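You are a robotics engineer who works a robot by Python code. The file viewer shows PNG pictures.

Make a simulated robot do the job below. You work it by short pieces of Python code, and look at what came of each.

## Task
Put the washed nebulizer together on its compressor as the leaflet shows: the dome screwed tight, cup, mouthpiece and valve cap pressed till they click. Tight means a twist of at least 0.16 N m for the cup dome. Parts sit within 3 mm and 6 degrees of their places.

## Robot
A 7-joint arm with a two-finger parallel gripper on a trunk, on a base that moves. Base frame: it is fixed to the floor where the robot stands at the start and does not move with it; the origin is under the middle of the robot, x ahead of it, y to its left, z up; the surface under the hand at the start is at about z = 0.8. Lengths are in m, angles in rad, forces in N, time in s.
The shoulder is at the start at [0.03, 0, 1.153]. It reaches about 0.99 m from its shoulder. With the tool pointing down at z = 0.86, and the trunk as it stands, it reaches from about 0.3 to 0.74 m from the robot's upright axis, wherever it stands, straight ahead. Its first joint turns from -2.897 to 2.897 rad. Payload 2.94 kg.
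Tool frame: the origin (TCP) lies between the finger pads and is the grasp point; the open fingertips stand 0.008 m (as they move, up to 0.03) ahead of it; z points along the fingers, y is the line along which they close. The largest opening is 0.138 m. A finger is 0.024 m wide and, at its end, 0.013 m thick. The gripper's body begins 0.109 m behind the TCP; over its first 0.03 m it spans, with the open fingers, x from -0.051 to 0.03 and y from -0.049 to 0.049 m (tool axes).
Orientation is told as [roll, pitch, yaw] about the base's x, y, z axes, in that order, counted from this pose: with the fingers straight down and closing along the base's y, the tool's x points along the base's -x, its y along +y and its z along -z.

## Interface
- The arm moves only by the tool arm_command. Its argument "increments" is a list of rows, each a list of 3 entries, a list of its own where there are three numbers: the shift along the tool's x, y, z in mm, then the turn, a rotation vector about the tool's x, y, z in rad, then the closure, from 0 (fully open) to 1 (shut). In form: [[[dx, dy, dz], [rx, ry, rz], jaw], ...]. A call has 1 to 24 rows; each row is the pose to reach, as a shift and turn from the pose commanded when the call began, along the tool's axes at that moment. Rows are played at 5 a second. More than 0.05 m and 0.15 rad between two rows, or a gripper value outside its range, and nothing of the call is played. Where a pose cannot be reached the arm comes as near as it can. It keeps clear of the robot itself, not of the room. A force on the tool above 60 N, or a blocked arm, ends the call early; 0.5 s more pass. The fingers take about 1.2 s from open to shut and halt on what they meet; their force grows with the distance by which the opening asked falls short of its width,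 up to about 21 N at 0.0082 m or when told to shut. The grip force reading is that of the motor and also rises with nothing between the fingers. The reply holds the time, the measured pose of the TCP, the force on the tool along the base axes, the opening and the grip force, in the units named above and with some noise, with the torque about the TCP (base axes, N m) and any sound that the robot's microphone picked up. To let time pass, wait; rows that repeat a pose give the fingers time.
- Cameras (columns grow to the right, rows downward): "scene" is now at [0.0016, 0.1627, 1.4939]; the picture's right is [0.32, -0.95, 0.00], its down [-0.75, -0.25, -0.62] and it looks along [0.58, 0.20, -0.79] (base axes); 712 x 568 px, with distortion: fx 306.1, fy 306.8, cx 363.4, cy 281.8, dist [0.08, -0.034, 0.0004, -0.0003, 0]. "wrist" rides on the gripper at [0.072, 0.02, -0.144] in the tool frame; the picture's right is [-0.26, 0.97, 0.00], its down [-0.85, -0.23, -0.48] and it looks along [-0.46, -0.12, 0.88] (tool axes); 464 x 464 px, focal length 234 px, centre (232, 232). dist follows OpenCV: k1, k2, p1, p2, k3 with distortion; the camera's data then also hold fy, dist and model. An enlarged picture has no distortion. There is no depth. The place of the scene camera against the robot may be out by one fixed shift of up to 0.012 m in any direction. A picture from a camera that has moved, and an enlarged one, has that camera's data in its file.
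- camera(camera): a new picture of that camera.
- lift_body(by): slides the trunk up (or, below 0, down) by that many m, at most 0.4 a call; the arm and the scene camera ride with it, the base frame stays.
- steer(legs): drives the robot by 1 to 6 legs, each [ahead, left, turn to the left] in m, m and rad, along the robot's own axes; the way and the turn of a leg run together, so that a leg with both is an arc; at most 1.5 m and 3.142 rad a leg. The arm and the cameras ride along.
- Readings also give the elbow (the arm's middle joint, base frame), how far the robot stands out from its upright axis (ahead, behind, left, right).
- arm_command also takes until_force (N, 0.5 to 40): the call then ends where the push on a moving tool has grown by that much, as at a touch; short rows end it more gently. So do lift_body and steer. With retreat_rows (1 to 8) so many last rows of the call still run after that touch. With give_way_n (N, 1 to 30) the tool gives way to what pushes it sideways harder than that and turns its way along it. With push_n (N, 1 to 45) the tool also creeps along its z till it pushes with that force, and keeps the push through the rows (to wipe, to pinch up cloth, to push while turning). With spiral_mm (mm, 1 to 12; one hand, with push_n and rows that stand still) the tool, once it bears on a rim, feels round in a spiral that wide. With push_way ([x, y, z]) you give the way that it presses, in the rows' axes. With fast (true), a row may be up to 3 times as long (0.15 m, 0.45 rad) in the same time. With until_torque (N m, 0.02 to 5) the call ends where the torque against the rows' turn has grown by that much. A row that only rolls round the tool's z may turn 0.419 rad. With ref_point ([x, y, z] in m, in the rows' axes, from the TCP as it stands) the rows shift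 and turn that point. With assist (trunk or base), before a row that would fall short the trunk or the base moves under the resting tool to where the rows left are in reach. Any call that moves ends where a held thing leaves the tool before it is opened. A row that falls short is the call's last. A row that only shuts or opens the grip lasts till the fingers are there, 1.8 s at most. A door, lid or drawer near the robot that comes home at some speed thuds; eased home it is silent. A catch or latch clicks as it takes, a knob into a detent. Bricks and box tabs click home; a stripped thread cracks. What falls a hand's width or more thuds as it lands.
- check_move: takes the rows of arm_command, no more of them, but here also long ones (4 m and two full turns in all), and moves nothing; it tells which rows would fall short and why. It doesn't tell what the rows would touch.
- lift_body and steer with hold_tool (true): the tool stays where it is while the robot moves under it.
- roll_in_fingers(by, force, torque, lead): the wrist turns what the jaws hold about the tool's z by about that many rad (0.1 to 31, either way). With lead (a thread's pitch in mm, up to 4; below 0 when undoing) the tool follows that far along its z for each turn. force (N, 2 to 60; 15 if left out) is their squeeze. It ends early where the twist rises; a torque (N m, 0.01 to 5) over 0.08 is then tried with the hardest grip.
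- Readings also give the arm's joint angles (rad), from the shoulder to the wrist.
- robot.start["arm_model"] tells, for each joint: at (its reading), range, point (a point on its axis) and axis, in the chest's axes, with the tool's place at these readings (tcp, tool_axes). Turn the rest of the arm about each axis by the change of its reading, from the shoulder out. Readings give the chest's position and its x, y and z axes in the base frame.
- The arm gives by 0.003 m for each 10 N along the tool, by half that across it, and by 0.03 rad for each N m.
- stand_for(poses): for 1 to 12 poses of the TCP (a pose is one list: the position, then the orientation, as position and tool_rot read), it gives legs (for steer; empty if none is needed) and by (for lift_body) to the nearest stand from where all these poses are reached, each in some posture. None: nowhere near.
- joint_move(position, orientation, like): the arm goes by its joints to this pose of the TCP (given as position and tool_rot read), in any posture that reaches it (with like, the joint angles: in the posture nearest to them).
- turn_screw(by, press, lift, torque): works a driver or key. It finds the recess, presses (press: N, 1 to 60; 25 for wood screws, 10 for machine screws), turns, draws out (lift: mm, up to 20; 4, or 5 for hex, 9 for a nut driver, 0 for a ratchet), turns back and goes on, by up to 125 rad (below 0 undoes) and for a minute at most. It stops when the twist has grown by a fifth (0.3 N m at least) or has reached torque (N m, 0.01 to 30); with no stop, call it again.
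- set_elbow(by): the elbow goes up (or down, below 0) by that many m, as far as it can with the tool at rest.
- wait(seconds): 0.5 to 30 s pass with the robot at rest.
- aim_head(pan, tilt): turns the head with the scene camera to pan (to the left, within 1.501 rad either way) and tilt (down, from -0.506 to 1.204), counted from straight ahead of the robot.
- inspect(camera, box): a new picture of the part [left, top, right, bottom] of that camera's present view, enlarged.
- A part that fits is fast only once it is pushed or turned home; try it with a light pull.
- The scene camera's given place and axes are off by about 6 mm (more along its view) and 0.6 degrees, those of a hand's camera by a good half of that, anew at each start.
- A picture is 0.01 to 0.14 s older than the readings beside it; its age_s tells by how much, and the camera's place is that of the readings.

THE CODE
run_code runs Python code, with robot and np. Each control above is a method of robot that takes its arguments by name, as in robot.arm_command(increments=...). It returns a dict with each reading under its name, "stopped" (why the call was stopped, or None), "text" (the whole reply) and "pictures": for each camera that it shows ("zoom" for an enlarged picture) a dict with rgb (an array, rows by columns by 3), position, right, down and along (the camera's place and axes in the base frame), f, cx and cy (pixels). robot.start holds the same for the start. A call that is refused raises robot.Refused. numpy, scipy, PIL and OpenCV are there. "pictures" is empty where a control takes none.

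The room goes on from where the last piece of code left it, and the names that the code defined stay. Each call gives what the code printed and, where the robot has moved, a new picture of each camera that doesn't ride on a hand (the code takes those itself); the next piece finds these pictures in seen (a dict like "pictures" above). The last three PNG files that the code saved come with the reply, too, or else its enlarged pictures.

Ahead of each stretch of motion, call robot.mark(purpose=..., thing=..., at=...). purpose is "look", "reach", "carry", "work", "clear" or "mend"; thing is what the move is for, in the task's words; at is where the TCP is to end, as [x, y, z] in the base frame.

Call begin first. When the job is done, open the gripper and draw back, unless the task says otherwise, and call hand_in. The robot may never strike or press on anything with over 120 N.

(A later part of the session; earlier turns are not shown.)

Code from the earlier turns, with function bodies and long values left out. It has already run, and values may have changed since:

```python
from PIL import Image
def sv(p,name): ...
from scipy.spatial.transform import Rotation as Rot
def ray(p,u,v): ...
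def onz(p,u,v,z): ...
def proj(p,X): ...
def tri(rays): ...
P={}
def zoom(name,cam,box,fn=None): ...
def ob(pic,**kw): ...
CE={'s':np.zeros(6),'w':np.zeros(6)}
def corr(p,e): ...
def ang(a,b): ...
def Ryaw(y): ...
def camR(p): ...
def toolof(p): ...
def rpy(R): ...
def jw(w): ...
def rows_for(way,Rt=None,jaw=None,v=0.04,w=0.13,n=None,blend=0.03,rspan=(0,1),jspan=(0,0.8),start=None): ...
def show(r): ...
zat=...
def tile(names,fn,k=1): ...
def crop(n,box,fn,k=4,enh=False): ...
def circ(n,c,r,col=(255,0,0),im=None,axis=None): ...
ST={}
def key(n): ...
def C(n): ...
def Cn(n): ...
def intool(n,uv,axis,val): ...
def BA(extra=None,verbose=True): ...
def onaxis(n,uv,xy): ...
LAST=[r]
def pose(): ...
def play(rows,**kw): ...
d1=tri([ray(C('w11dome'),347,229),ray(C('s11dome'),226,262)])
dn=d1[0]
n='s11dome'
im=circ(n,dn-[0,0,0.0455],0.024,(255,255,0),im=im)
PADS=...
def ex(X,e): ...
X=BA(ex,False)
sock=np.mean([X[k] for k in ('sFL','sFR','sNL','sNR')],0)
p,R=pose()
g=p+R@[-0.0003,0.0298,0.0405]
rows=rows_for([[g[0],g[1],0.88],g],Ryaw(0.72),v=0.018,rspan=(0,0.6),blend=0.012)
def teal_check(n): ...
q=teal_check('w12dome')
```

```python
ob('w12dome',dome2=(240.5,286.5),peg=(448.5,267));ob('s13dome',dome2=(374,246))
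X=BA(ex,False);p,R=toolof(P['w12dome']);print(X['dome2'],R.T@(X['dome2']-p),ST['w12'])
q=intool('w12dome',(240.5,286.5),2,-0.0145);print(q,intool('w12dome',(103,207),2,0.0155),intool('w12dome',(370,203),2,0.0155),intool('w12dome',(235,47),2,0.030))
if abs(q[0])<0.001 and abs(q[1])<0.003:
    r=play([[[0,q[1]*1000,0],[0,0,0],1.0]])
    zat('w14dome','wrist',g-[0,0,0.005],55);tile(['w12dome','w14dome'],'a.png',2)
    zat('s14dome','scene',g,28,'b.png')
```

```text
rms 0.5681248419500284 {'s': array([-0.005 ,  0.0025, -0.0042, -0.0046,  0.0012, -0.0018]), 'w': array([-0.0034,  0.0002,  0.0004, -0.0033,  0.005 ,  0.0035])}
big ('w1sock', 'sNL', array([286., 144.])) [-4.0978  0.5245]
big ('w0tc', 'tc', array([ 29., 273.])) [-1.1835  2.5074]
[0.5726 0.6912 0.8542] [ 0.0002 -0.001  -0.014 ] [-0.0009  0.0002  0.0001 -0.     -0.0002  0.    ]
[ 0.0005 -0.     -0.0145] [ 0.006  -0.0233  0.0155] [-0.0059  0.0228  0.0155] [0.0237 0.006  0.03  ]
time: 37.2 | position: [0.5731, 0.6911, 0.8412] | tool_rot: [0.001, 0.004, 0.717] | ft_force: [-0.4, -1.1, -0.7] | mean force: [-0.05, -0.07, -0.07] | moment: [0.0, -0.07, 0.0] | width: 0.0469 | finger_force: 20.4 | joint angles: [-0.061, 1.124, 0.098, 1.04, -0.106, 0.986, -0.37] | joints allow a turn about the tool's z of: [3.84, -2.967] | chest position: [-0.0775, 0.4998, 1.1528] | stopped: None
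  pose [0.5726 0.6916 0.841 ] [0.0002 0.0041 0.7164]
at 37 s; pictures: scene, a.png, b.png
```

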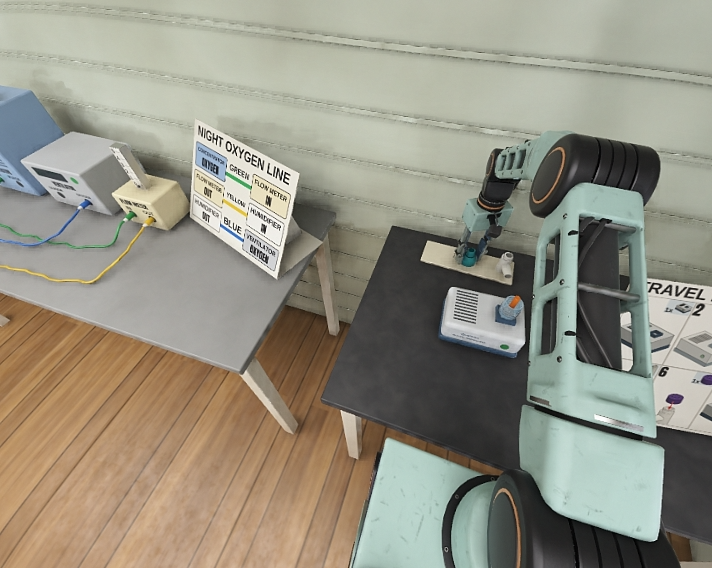

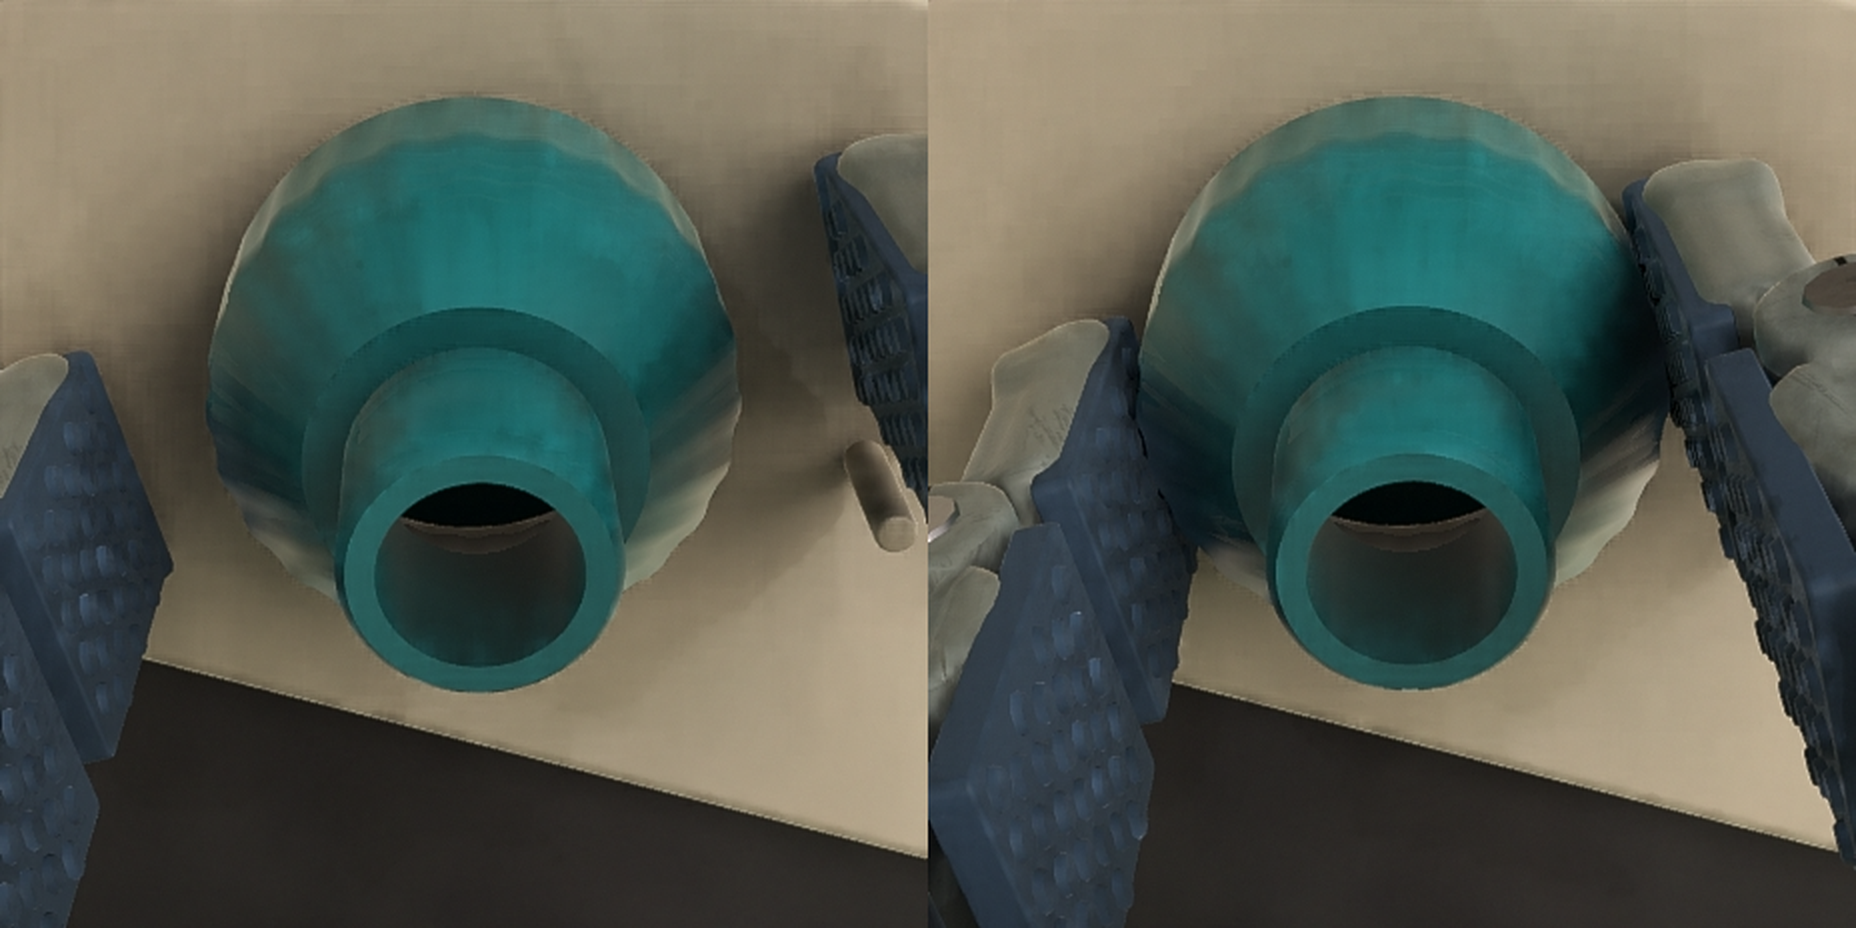

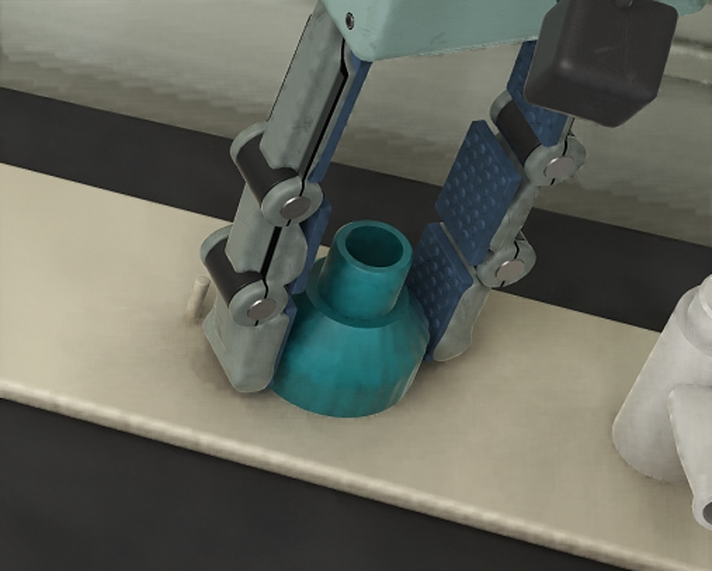

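```python
sock=np.mean([X[k] for k in ('sFL','sFR','sNL','sNR')],0);print(sock)
p,R=pose()
rows=rows_for([[p[0],p[1],0.97],[sock[0]+0.01,sock[1]+0.006,1.035],[sock[0],sock[1],1.005]],Ryaw(2.8),v=0.035,w=0.145,blend=0.05,rspan=(0.16,1.0))
chk=robot.check_move(increments=rows);print(len(rows),chk['text'])
if 'every row' in chk['text']:
    robot.mark(purpose='carry',thing='cup dome',at=[sock[0],sock[1],0.957])
    r=play(rows)
    P['w15']=robot.camera(camera='wrist')['pictures']['wrist']
    zat('w15dome','wrist',sock+[0,0,0.07],60);zat('w15vent','wrist',(X['vNL']+X['vFR'])/2,60);tile(['w15dome','w15vent'],'a.png',2)
    zat('s15dome','scene',sock+[0,0,0.07],38,'b.png')
```

```text
[0.3777 0.5607 0.8915]
20 every row is in reach
time: 41.6 | position: [0.3767, 0.5595, 1.0039] | tool_rot: [-0.006, 0.001, 2.801] | ft_force: [0.0, -0.1, -0.3] | moment: [-0.01, 0.01, 0.01] | width: 0.0469 | finger_force: 20.6 | joint angles: [0.572, 0.372, 0.607, 1.99, -0.274, 0.855, -2.433] | joints allow a turn about the tool's z of: [6.283, -1.222] | chest position: [-0.0775, 0.4998, 1.1528] | stopped: None
  pose [0.3769 0.5596 1.0032] [-0.006   0.0015  2.8014]
at 42 s; pictures: scene, a.png, b.png
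```

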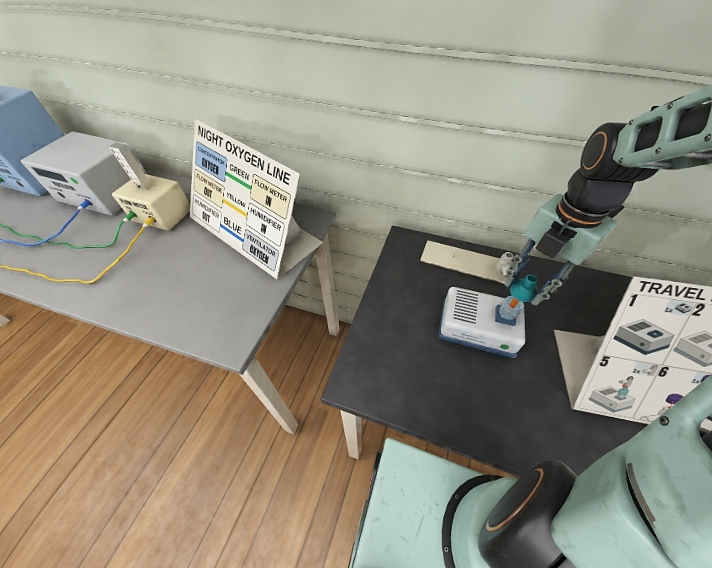

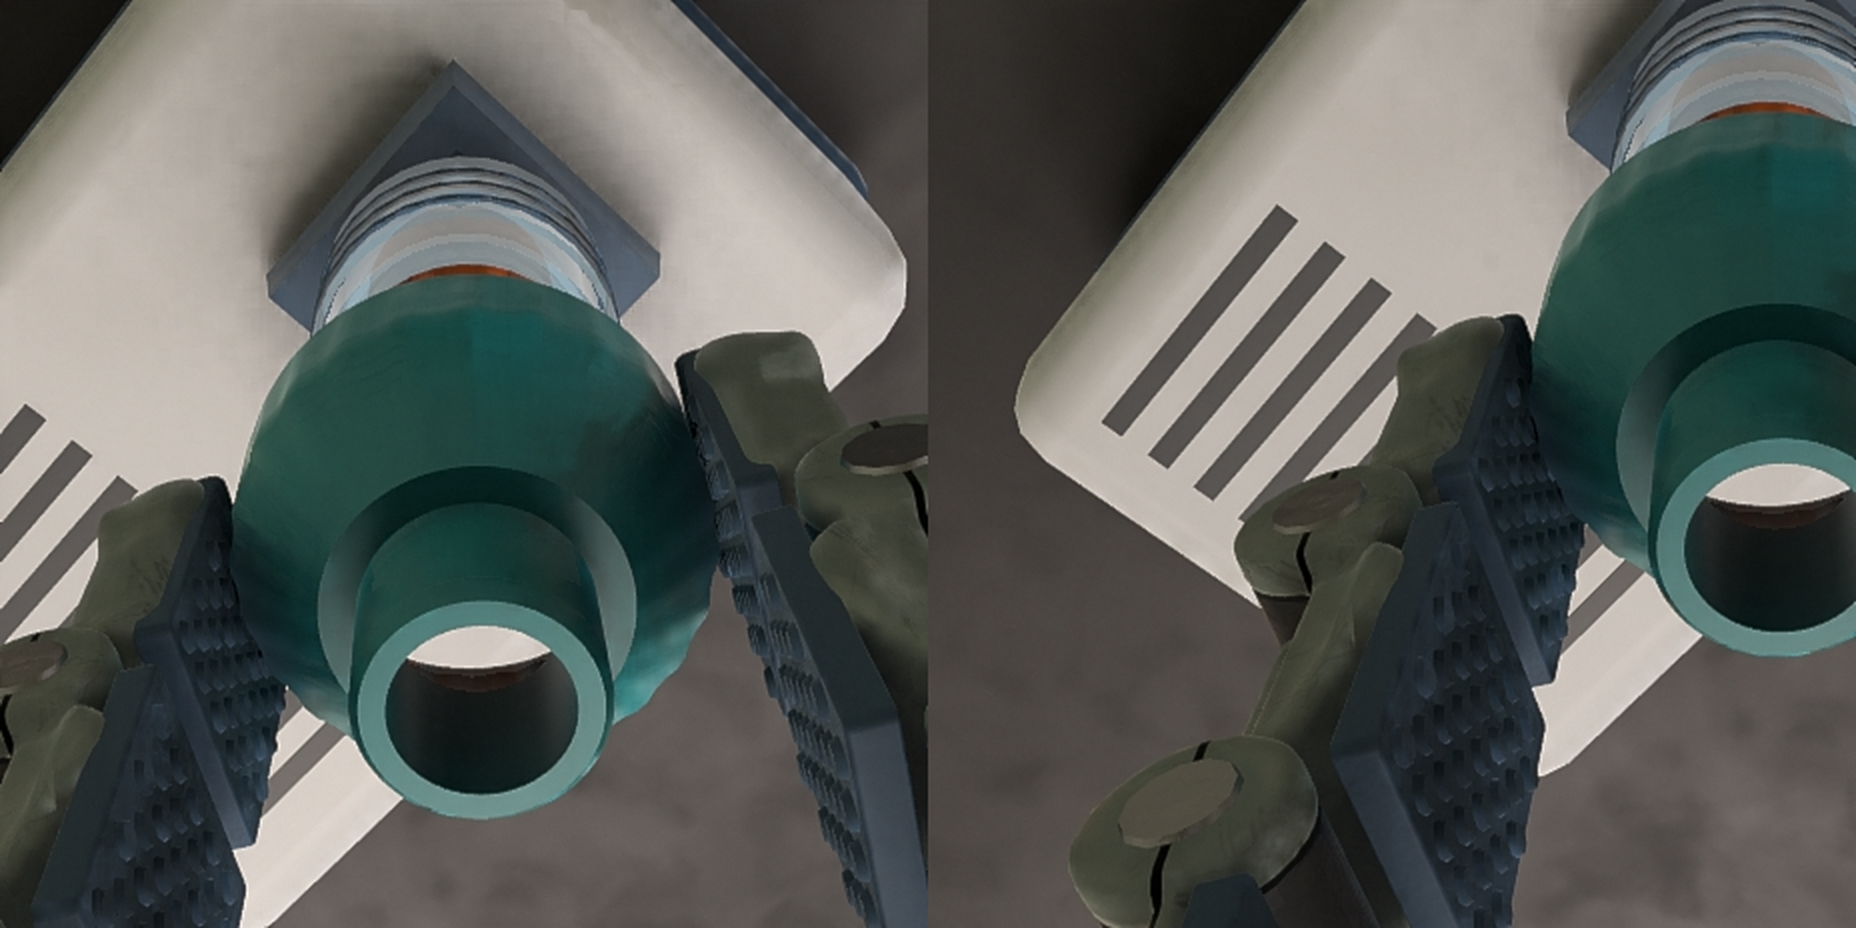

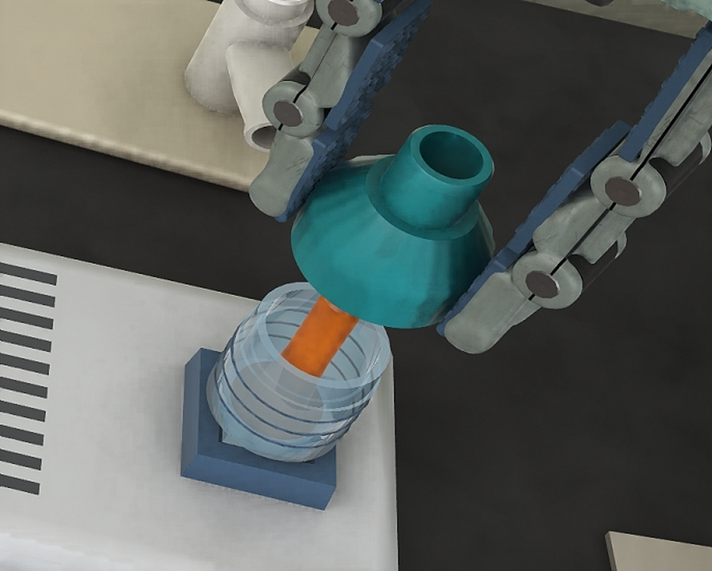

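```python
ob('w15dome',sFR=(227.5,43),sFL=(134.5,148.5),sNR=(330,138),d15=(241,355))
ob('w15vent',vFR=(174.5,102.3),vFL=(86.5,211))
ob('s15dome',sFL=(201,348),sNL=(197,455),sNR=(336,486),d15=(451,156),vNR=(39,495),vFR=(57,275))
X=BA(ex,False);print(ex(X,CE));sock=np.mean([X[k] for k in ('sFL','sFR','sNL','sNR')],0)
print(sock,X['hole'],X['d15'],ST['w15'])
def truepose(n):
    # tool pose implied by the fitted camera pose
    q=C(n);Rq=camR(q);p0,Rn=toolof(P[n]);c=Cn(n);Rc=camR(c);D=Rq@Rc.T
    return q['position']+D@(p0-c['position']),D@Rn
pt,Rt=truepose('w15dome');print(pt,rpy(Rt),Rt.T@(X['d15']-pt),intool('w15dome',(241,355),2,-0.0145),intool('w14dome',(242,286),2,-0.0145))
print(onz(C('s15dome'),451,156,pt[2]+0.0145),onz(C('w15dome'),241,355,pt[2]+0.0145))
```

```text
rms 0.5591495044104666 {'s': array([-0.0047,  0.0033, -0.0042, -0.004 ,  0.0008, -0.0015]), 'w': array([-0.0036, -0.    ,  0.0002, -0.0028,  0.0057,  0.0039])}
big ('w1sock', 'sNL', array([286., 144.])) [-4.0153  0.3969]
[ 0.3292 -0.3401  0.0766  1.0136 -0.0673]
[0.3772 0.5606 0.8913] [0.3769 0.5607 0.88  ] [0.3788 0.5591 1.0178] [-0.0004 -0.0004 -0.0005  0.0003 -0.0003  0.0006]
[0.3779 0.5598 1.0028] [-0.006   0.0022  2.8012] [ 0.0011  0.0002 -0.015 ] [ 0.0008  0.0002 -0.0145] [ 0.0008  0.0002 -0.0145]
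[0.3794 0.559  1.0173] [0.3786 0.5592 1.0173]
at 42 s; pictures: none, as the robot has not moved
```

```python
p,R=pose();t3=p[:2]+[-0.0016,0.0013]
rows=rows_for([[*t3,0.99],[*t3,0.948]],Ryaw(2.8),v=0.005,rspan=(0,0.3),blend=0.004)
r=play(rows,until_force=4)
zat('w16dome','wrist',sock+[0,0,0.04],62);tile(['w16dome'],'a.png',2)
zat('s16dome','scene',sock+[0,0,0.045],32,'b.png')
```

```text
time: 44.4 | position: [0.3755, 0.5603, 0.963] | tool_rot: [0.004, 0.0, 2.802] | ft_force: [-0.4, -0.5, 0.6] | moment: [-0.02, -0.08, 0.0] | width: 0.0469 | finger_force: 20.4 | joint angles: [0.524, 0.447, 0.564, 2.023, -0.347, 0.763, -2.367] | joints allow a turn about the tool's z of: [6.283, -1.222] | chest position: [-0.0775, 0.4998, 1.1528] | stopped in row 11: the force on the tool changed by as much as was asked; the commanded pose now lies on the row's line, as far along as the tool got | stopped: stopped in row 11: the force on the tool changed by as much as was asked; the commanded pose now lies on the row's line, as far along as the tool got
  pose [0.3763 0.5603 0.9628] [0.004  0.0021 2.8018]
at 44 s; pictures: scene, a.png, b.png
```

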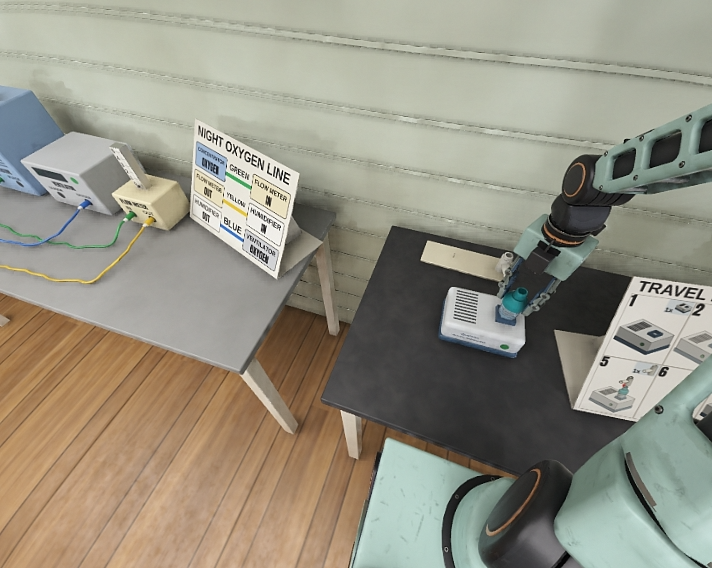

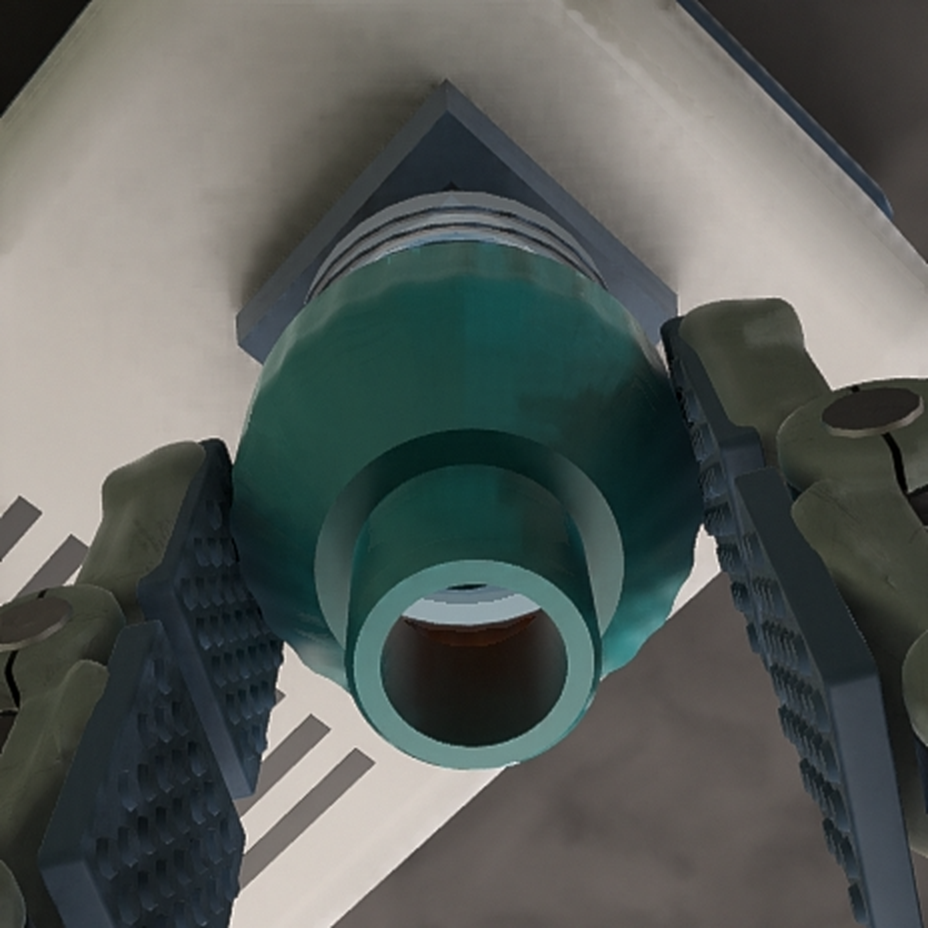

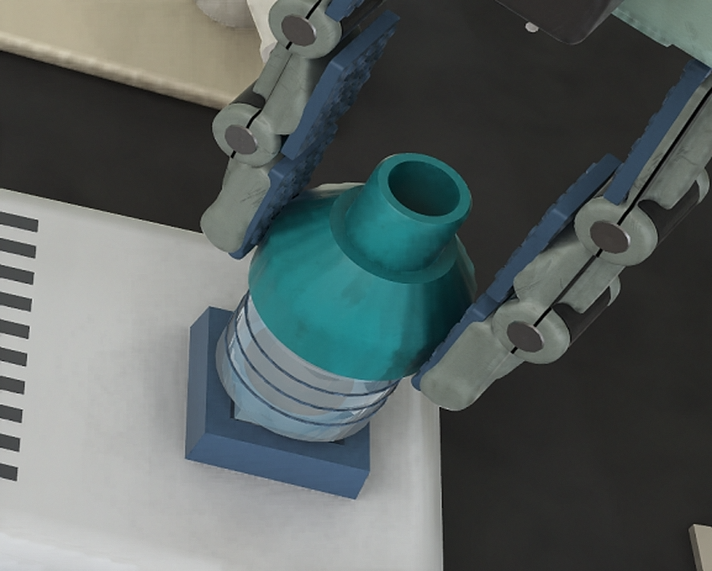

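```python
print(onaxis('s16dome',(424,188),sock),onz(C('s16dome'),209,307,sock[2])-X['sFL'])
e=onz(C('w16dome'),224.5,55,sock[2])-X['sFR'];print(e,onz(C('w16dome'),237.5,332.5,0.9775)-e)
robot.mark(purpose='work',thing='cup dome',at=[0.377,0.5606,0.958])
a=np.cumsum([0.07]+[0.145]*23)
r=play([[[0,0,0],[0,0,float(x)],1.0] for x in a],push_n=6,until_torque=0.12,ref_point=[0.0008,0,0])
zat('w17dome','wrist',sock+[0,0,0.04],62,'a.png')
zat('s17dome','scene',sock+[0,0,0.045],32,'b.png')
```

```text
[0.3773 0.5608 0.9778] [-0.0001  0.0001  0.0001]
[ 0.0005 -0.001  -0.0001] [0.3774 0.5608 0.9776]
time: 49.7 | position: [0.3779, 0.5601, 0.9599] | tool_rot: [-0.003, -0.009, -0.603] | ft_force: [1.8, -1.4, 4.2] | moment: [0.01, 0.07, 0.04] | width: 0.0469 | finger_force: 21.0 | joint angles: [-0.119, 0.403, -0.201, 2.023, 0.106, 0.719, 0.642] | joints allow a turn about the tool's z of: [3.142, -4.712] | chest position: [-0.0776, 0.4997, 1.1528] | stopped: None
  pose [0.3776 0.56   0.9597] [-0.0018 -0.0085 -0.6037]
at 50 s; pictures: scene, a.png, b.png
```

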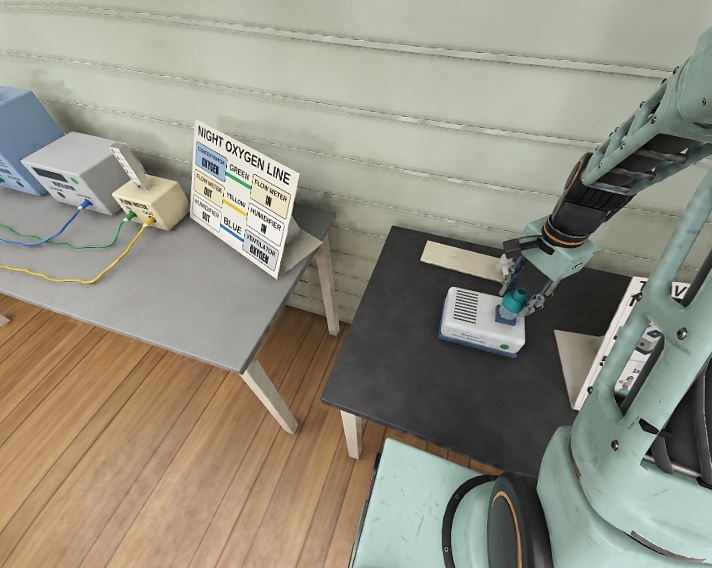

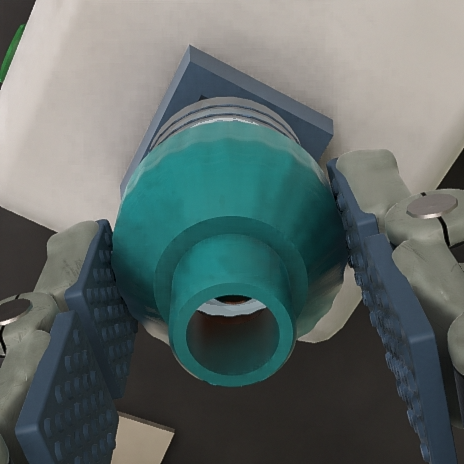

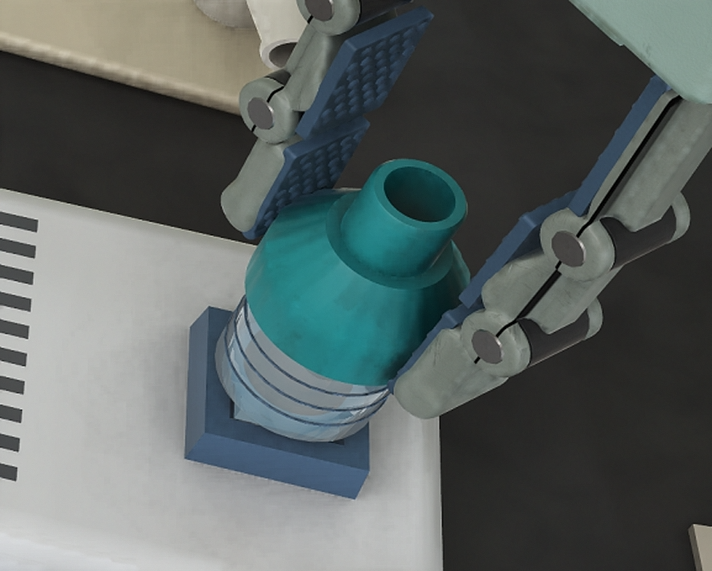

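```python
print(onaxis('s17dome',(419,194),sock))
p,R=pose();y0=rpy(R)[2]
a=np.cumsum([0.06]+[0.1]*23);lev=Rot.from_matrix(R.T@Ryaw(y0)).as_rotvec()*0.6
rows=[[[0,0,0],(Rot.from_rotvec(lev*min(1,(i+1)/6))*Rot.from_rotvec([0,0,x])).as_rotvec().tolist(),1.0] for i,x in enumerate(a)]
r=play(rows,push_n=8,until_torque=0.12,ref_point=[0.0007,0,0])
zat('w18dome','wrist',sock+[0,0,0.04],62,'a.png')
zat('s18dome','scene',sock+[0,0,0.045],32,'b.png')
```

```text
[0.3773 0.5608 0.9752]
time: 54.9 | position: [0.3746, 0.5588, 0.9585] | tool_rot: [0.0, 0.004, -2.963] | ft_force: [-0.1, -0.8, 7.7] | moment: [-0.01, 0.02, 0.05] | width: 0.0469 | finger_force: 21.5 | joint angles: [-0.56, 0.508, -0.744, 2.026, 0.482, 0.785, 2.679] | joints allow a turn about the tool's z of: [0.873, -6.283] | chest position: [-0.0791, 0.4992, 1.1539] | stopped: None
  pose [0.3752 0.5594 0.9586] [ 0.0007  0.0037 -2.9642]
at 55 s; pictures: scene, a.png, b.png
```

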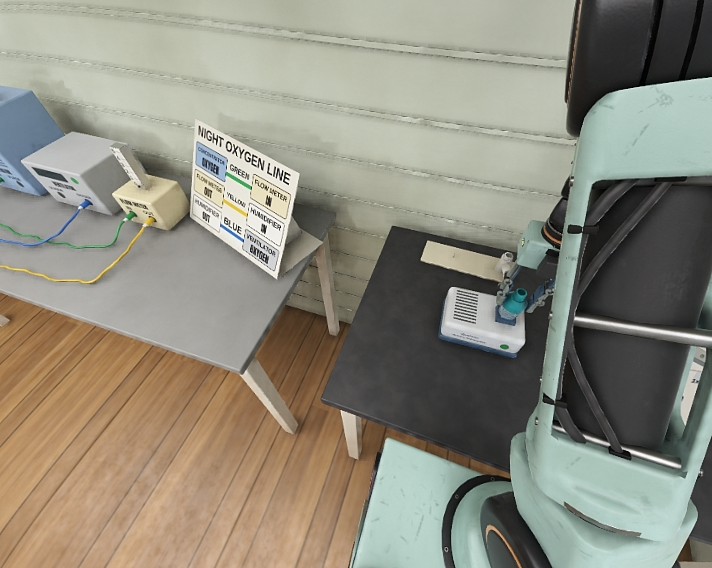

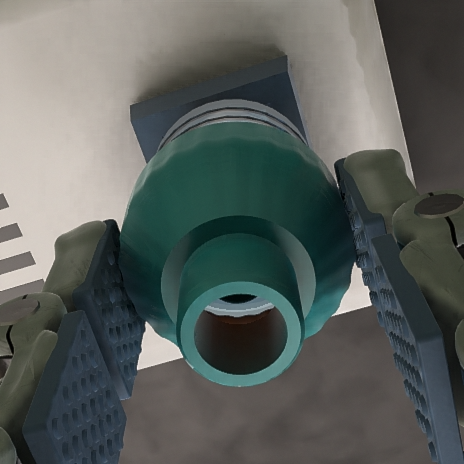

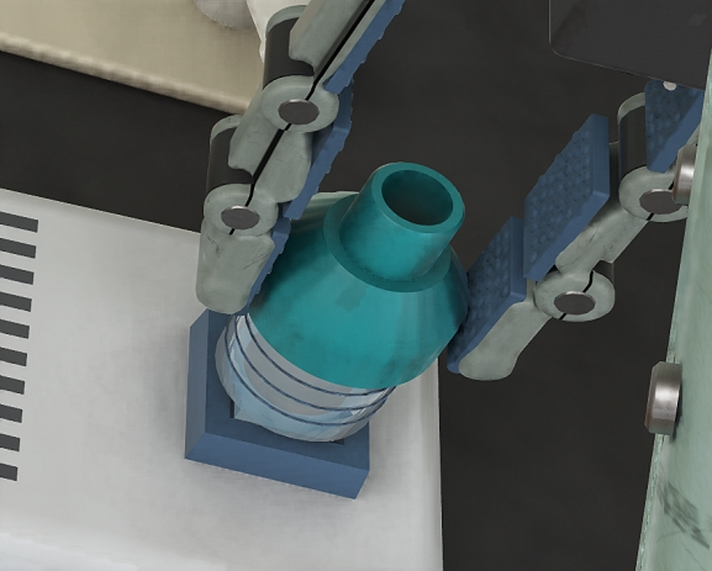

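```python
print(onaxis('s18dome',(417,197.5),sock))
robot.mark(purpose='work',thing='cup dome',at=[0.377,0.5606,0.957])
sh=[0.7,0,-2.2];j=jw(0.062)
a=np.cumsum([0.15,0.3]+[0.4]*9+[0.35,0.2,0.1])
rows=[[sh,[0,0,0],1.0],[sh,[0,0,0],j]]+[[sh,[0,0,-float(x)],j] for x in a]
r=play(rows)
zat('w19dome','wrist',sock+[0,0,0.04],62,'a.png')
zat('s19dome','scene',sock+[0,0,0.045],32,'b.png')
```

```text
[0.3772 0.5607 0.9738]
time: 58.7 | position: [0.3767, 0.5619, 0.9585] | tool_rot: [0.004, 0.002, 1.738] | ft_force: [0.8, 0.2, 0.1] | moment: [-0.02, 0.01, -0.01] | width: 0.0618 | finger_force: 0.1 | joint angles: [0.325, 0.422, 0.323, 2.019, -0.199, 0.733, -1.431] | joints allow a turn about the tool's z of: [5.585, -2.269] | chest position: [-0.0771, 0.501, 1.1533] | stopped: None
  pose [0.3773 0.5612 0.9577] [0.0043 0.0019 1.7367]
at 59 s; pictures: scene, a.png, b.png
```

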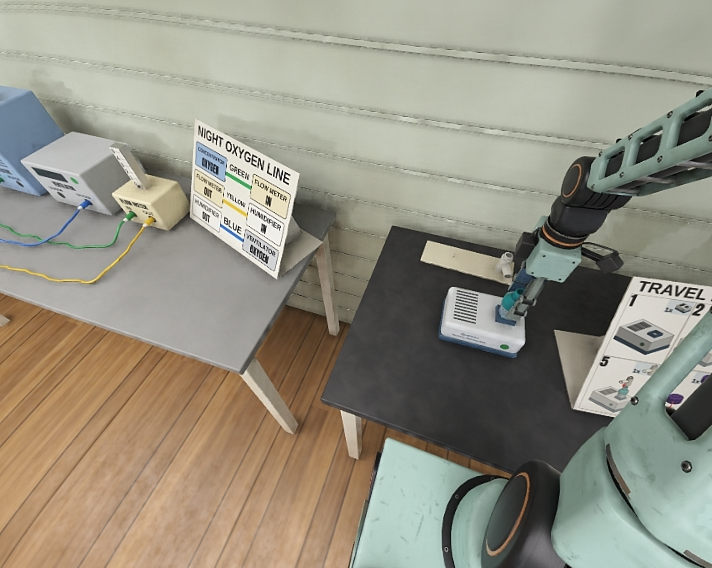

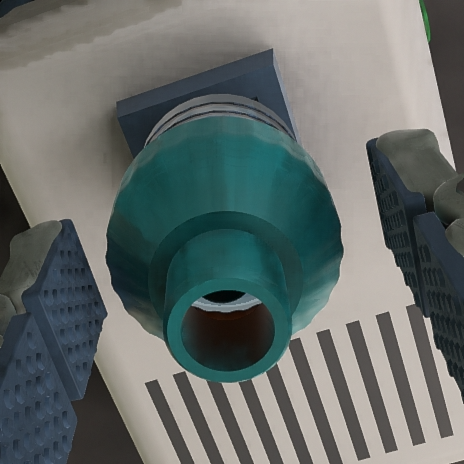

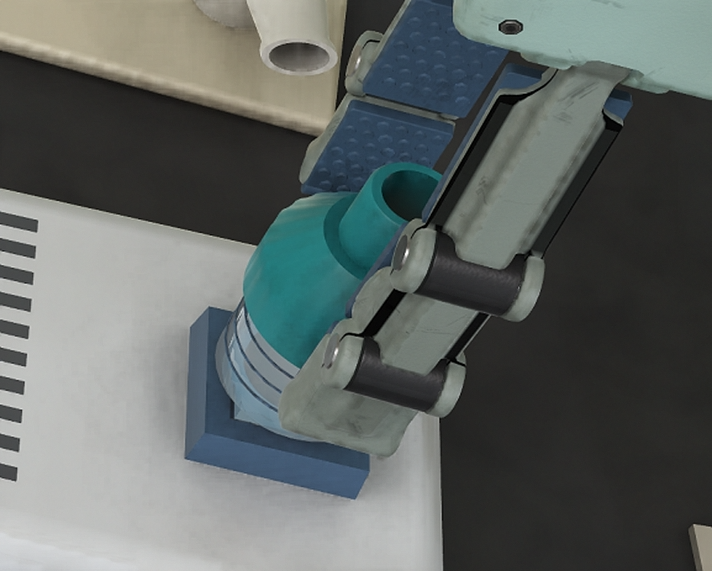

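```python
q=intool('w19dome',(228,331),2,-0.0155);print(q)
r=play([[[float(q[0]*1000),float(q[1]*1000),0],[0,0,0],1.0]])
a=np.cumsum([0.05]+[0.085]*23)
r=play([[[0,0,0],[0,0,float(x)],1.0] for x in a],push_n=10,until_torque=0.12)
zat('w20dome','wrist',sock+[0,0,0.04],62,'a.png')
zat('s20dome','scene',sock+[0,0,0.045],32,'b.png')
```

```text
[-0.0002 -0.001  -0.0155]
time: 59.5 | position: [0.3772, 0.5621, 0.9586] | tool_rot: [0.006, 0.002, 1.736] | ft_force: [-0.4, 0.2, -0.5] | moment: [0.02, -0.01, -0.01] | width: 0.0471 | finger_force: 21.3 | joint angles: [0.325, 0.424, 0.323, 2.016, -0.197, 0.737, -1.431] | joints allow a turn about the tool's z of: [5.585, -2.269] | chest position: [-0.077, 0.5009, 1.1533] | stopped: None
  pose [0.3769 0.5607 0.9583] [0.0058 0.003  1.736 ]
time: 64.7 | position: [0.3792, 0.5609, 0.9559] | tool_rot: [0.001, -0.003, -0.264] | ft_force: [-0.6, -2.4, 9.3] | moment: [-0.02, 0.03, 0.05] | width: 0.0471 | finger_force: 20.6 | joint angles: [-0.056, 0.412, -0.131, 2.019, 0.079, 0.714, 0.326] | joints allow a turn about the tool's z of: [3.491, -4.363] | chest position: [-0.0789, 0.4995, 1.1538] | stopped: None
  pose [0.3788 0.5608 0.9562] [ 0.0009 -0.0026 -0.2654]
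at 65 s; pictures: scene, a.png, b.png
```

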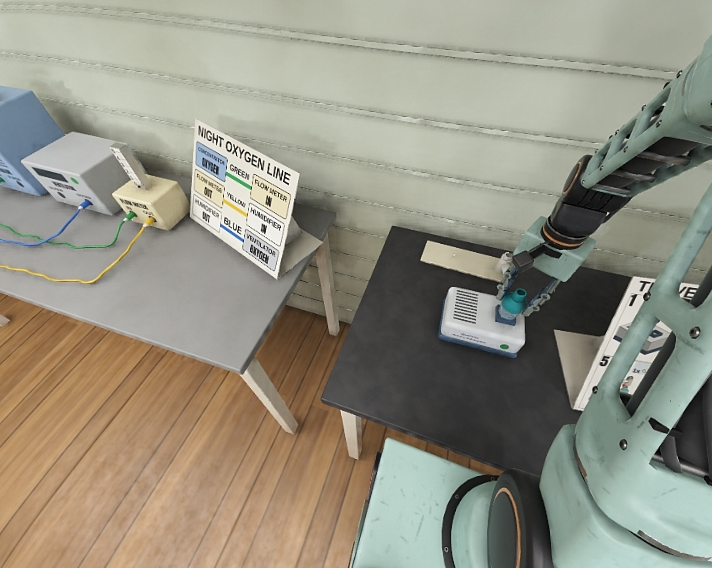

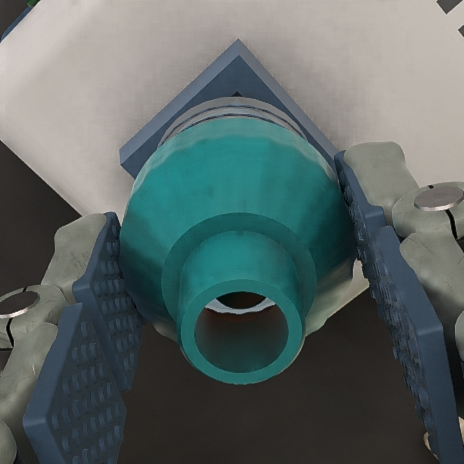

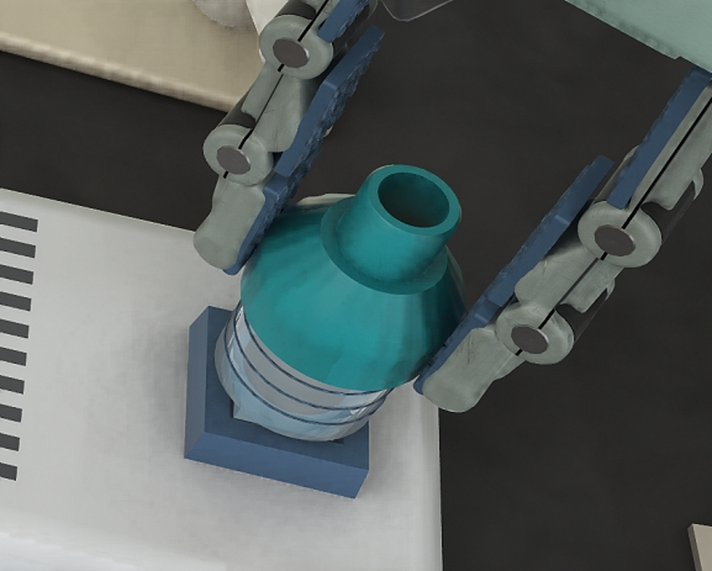

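```python
print(onaxis('s20dome',(413.5,200),sock))
a=np.cumsum([0.05]+[0.075]*23)
r=play([[[0,0,0],[0,0,float(x)],1.0] for x in a],push_n=10,until_torque=0.12)
zat('w21dome','wrist',sock+[0,0,0.04],62,'a.png')
zat('s21dome','scene',sock+[0,0,0.045],32,'b.png')
```

```text
[0.3773 0.5609 0.9726]
time: 69.2 | position: [0.3768, 0.5587, 0.9558] | tool_rot: [-0.001, -0.005, -1.662] | ft_force: [-1.5, -1.1, 2.8] | moment: [-0.05, -0.04, -0.06] | width: 0.0471 | finger_force: 21.3 | joint angles: [-0.328, 0.447, -0.454, 2.019, 0.279, 0.738, 1.55] | joints allow a turn about the tool's z of: [2.094, -5.76] | chest position: [-0.0786, 0.4997, 1.1537] | stopped in row 20: the torque grew by the amount asked; the commanded pose is now the measured one | stopped: stopped in row 20: the torque grew by the amount asked; the commanded pose is now the measured one
  pose [0.3768 0.5593 0.955 ] [-0.0017 -0.0046 -1.6623]
at 69 s; pictures: scene, a.png, b.png
```

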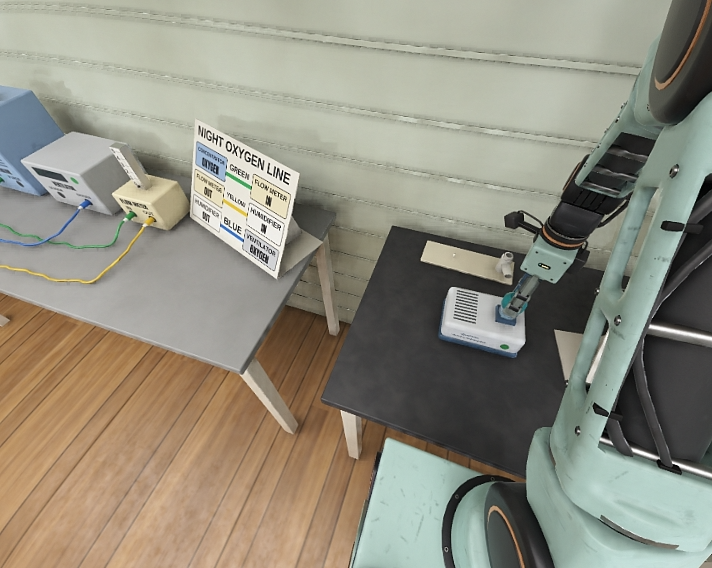

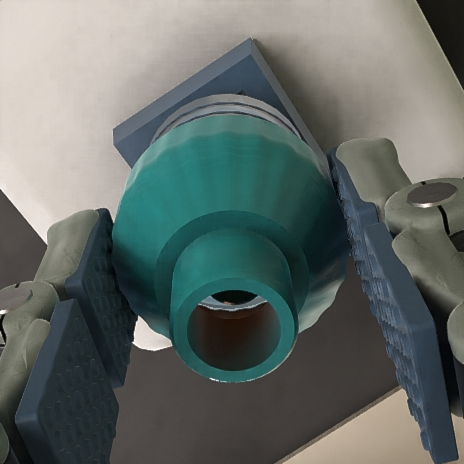

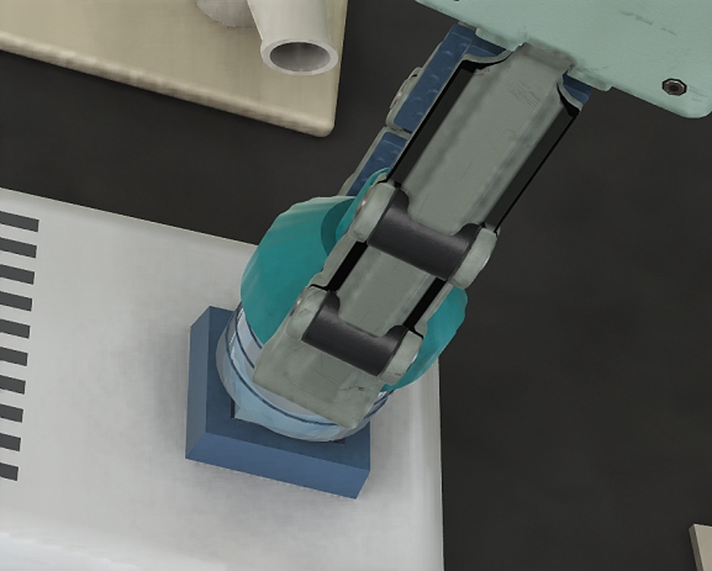

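```python
a=np.cumsum([0.008]*24)
r=play([[[0,0,0],[0,0,float(x)],1.0] for x in a],push_n=10,until_torque=0.25)
zat('w22dome','wrist',sock+[0,0,0.04],62);tile(['w21dome','w22dome'],'a.png',2)
zat('s22dome','scene',sock+[0,0,0.045],32,'b.png')
```

```text
time: 76.8 | position: [0.3767, 0.5589, 0.9556] | tool_rot: [-0.002, -0.007, -1.82] | ft_force: [-2.0, -1.5, 3.2] | moment: [-0.04, 0.06, 0.08] | width: 0.0471 | finger_force: 20.8 | joint angles: [-0.361, 0.456, -0.494, 2.018, 0.304, 0.744, 1.689] | joints allow a turn about the tool's z of: [1.92, -5.934] | chest position: [-0.0786, 0.4997, 1.1536] | stopped in row 24: the torque grew by the amount asked; the commanded pose is now the measured one | stopped: stopped in row 24: the torque grew by the amount asked; the commanded pose is now the measured one
  pose [0.3768 0.5595 0.9552] [-0.0015 -0.0065 -1.8216]
at 77 s; pictures: scene, a.png, b.png
```

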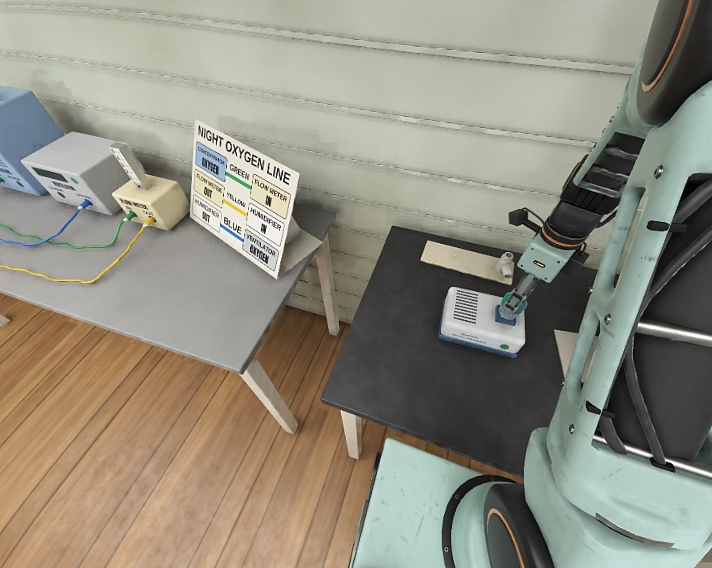

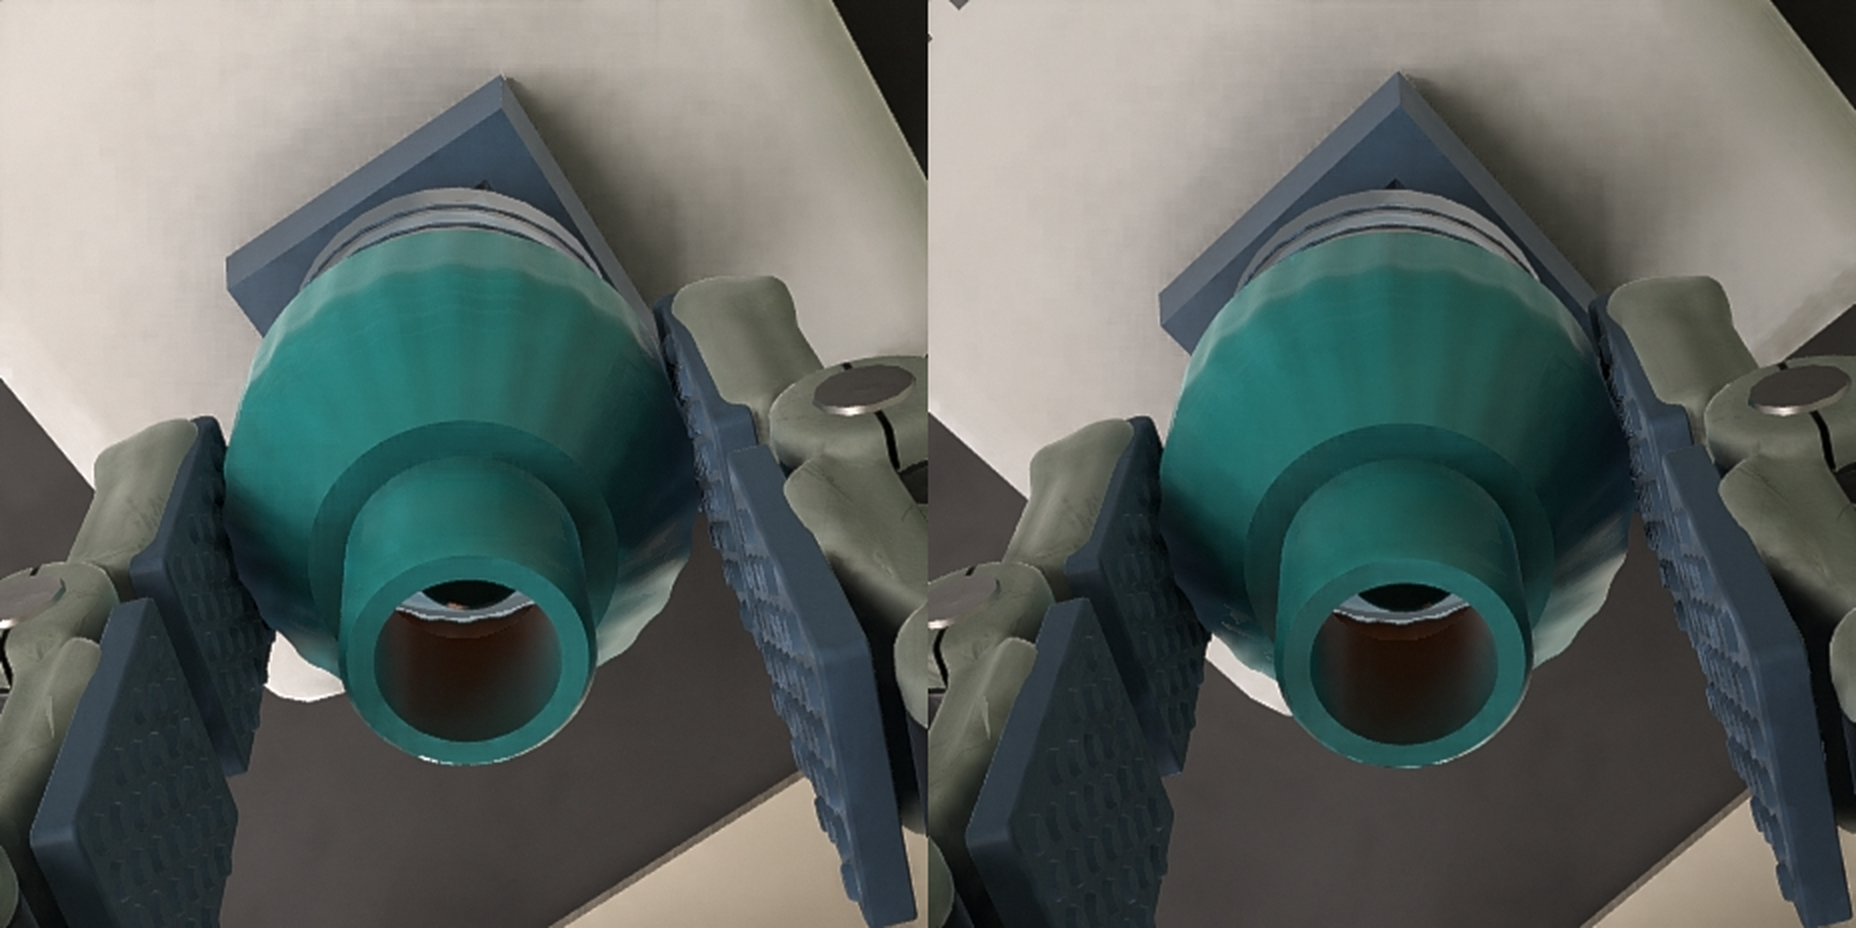

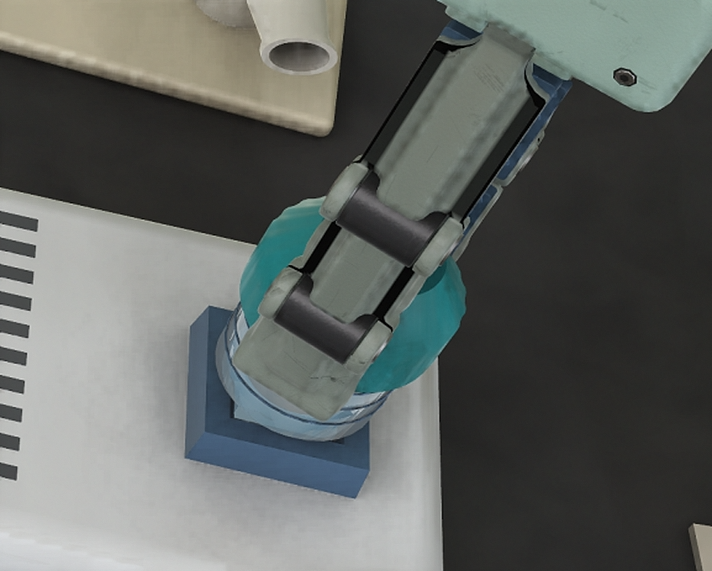

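```python
a=np.cumsum([0.015]*6)
r=play([[[0,0,min(2.0,0.7*(i+1))],[0,0,float(x)],1.0] for i,x in enumerate(a)],until_torque=0.3)
ms=[r['moment']]
for i in range(3):
    r=robot.wait(seconds=0.5);ms.append(r['moment'])
LAST[0]=r;print(ms,np.mean(ms,0));print(r['text'])
zat('s23dome','scene',sock+[0,0,0.045],32,'b.png')
```

```text
time: 79.1 | position: [0.3766, 0.559, 0.9555] | tool_rot: [-0.001, -0.006, -1.896] | ft_force: [-3.5, -1.6, 7.8] | moment: [-0.03, 0.01, 0.28] | width: 0.0471 | finger_force: 20.9 | joint angles: [-0.375, 0.461, -0.51, 2.018, 0.316, 0.745, 1.756] | joints allow a turn about the tool's z of: [1.92, -5.934] | chest position: [-0.079, 0.4996, 1.1538] | stopped: None
  pose [0.3768 0.5595 0.9553] [-0.0005 -0.0065 -1.8969]
[[-0.03, 0.01, 0.28], [0.03, 0.01, 0.26], [-0.01, 0.03, 0.29], [-0.01, 0.07, 0.27]] [-0.005  0.03   0.275]
time: 80.6
position: [0.3766, 0.559, 0.9555]
tool_rot: [-0.001, -0.006, -1.898]
ft_force: [-3.1, -1.0, 7.4]
mean force: [-3.23, -1.39, 7.42]
moment: [-0.01, 0.07, 0.27]
width: 0.0471
finger_force: 20.0
joint angles: [-0.375, 0.461, -0.51, 2.018, 0.316, 0.745, 1.758]
elbow: [0.1202, 0.5891, 1.4646]
trunk travel left (down, up): [-0.374, 0.08]
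robot x, y, heading: [-0.0768, 0.501, 0.179]
stands out: [0.534, 0.283, 0.283, 0.283]
chest position: [-0.079, 0.4996, 1.1538]
chest axes: [[0.983, 0.1838, 0.0009], [-0.1838, 0.983, 0.0001], [-0.0009, -0.0002, 1.0]]
head pan, tilt: [0.326, 0.908]
at 81 s; pictures: scene, b.png
```

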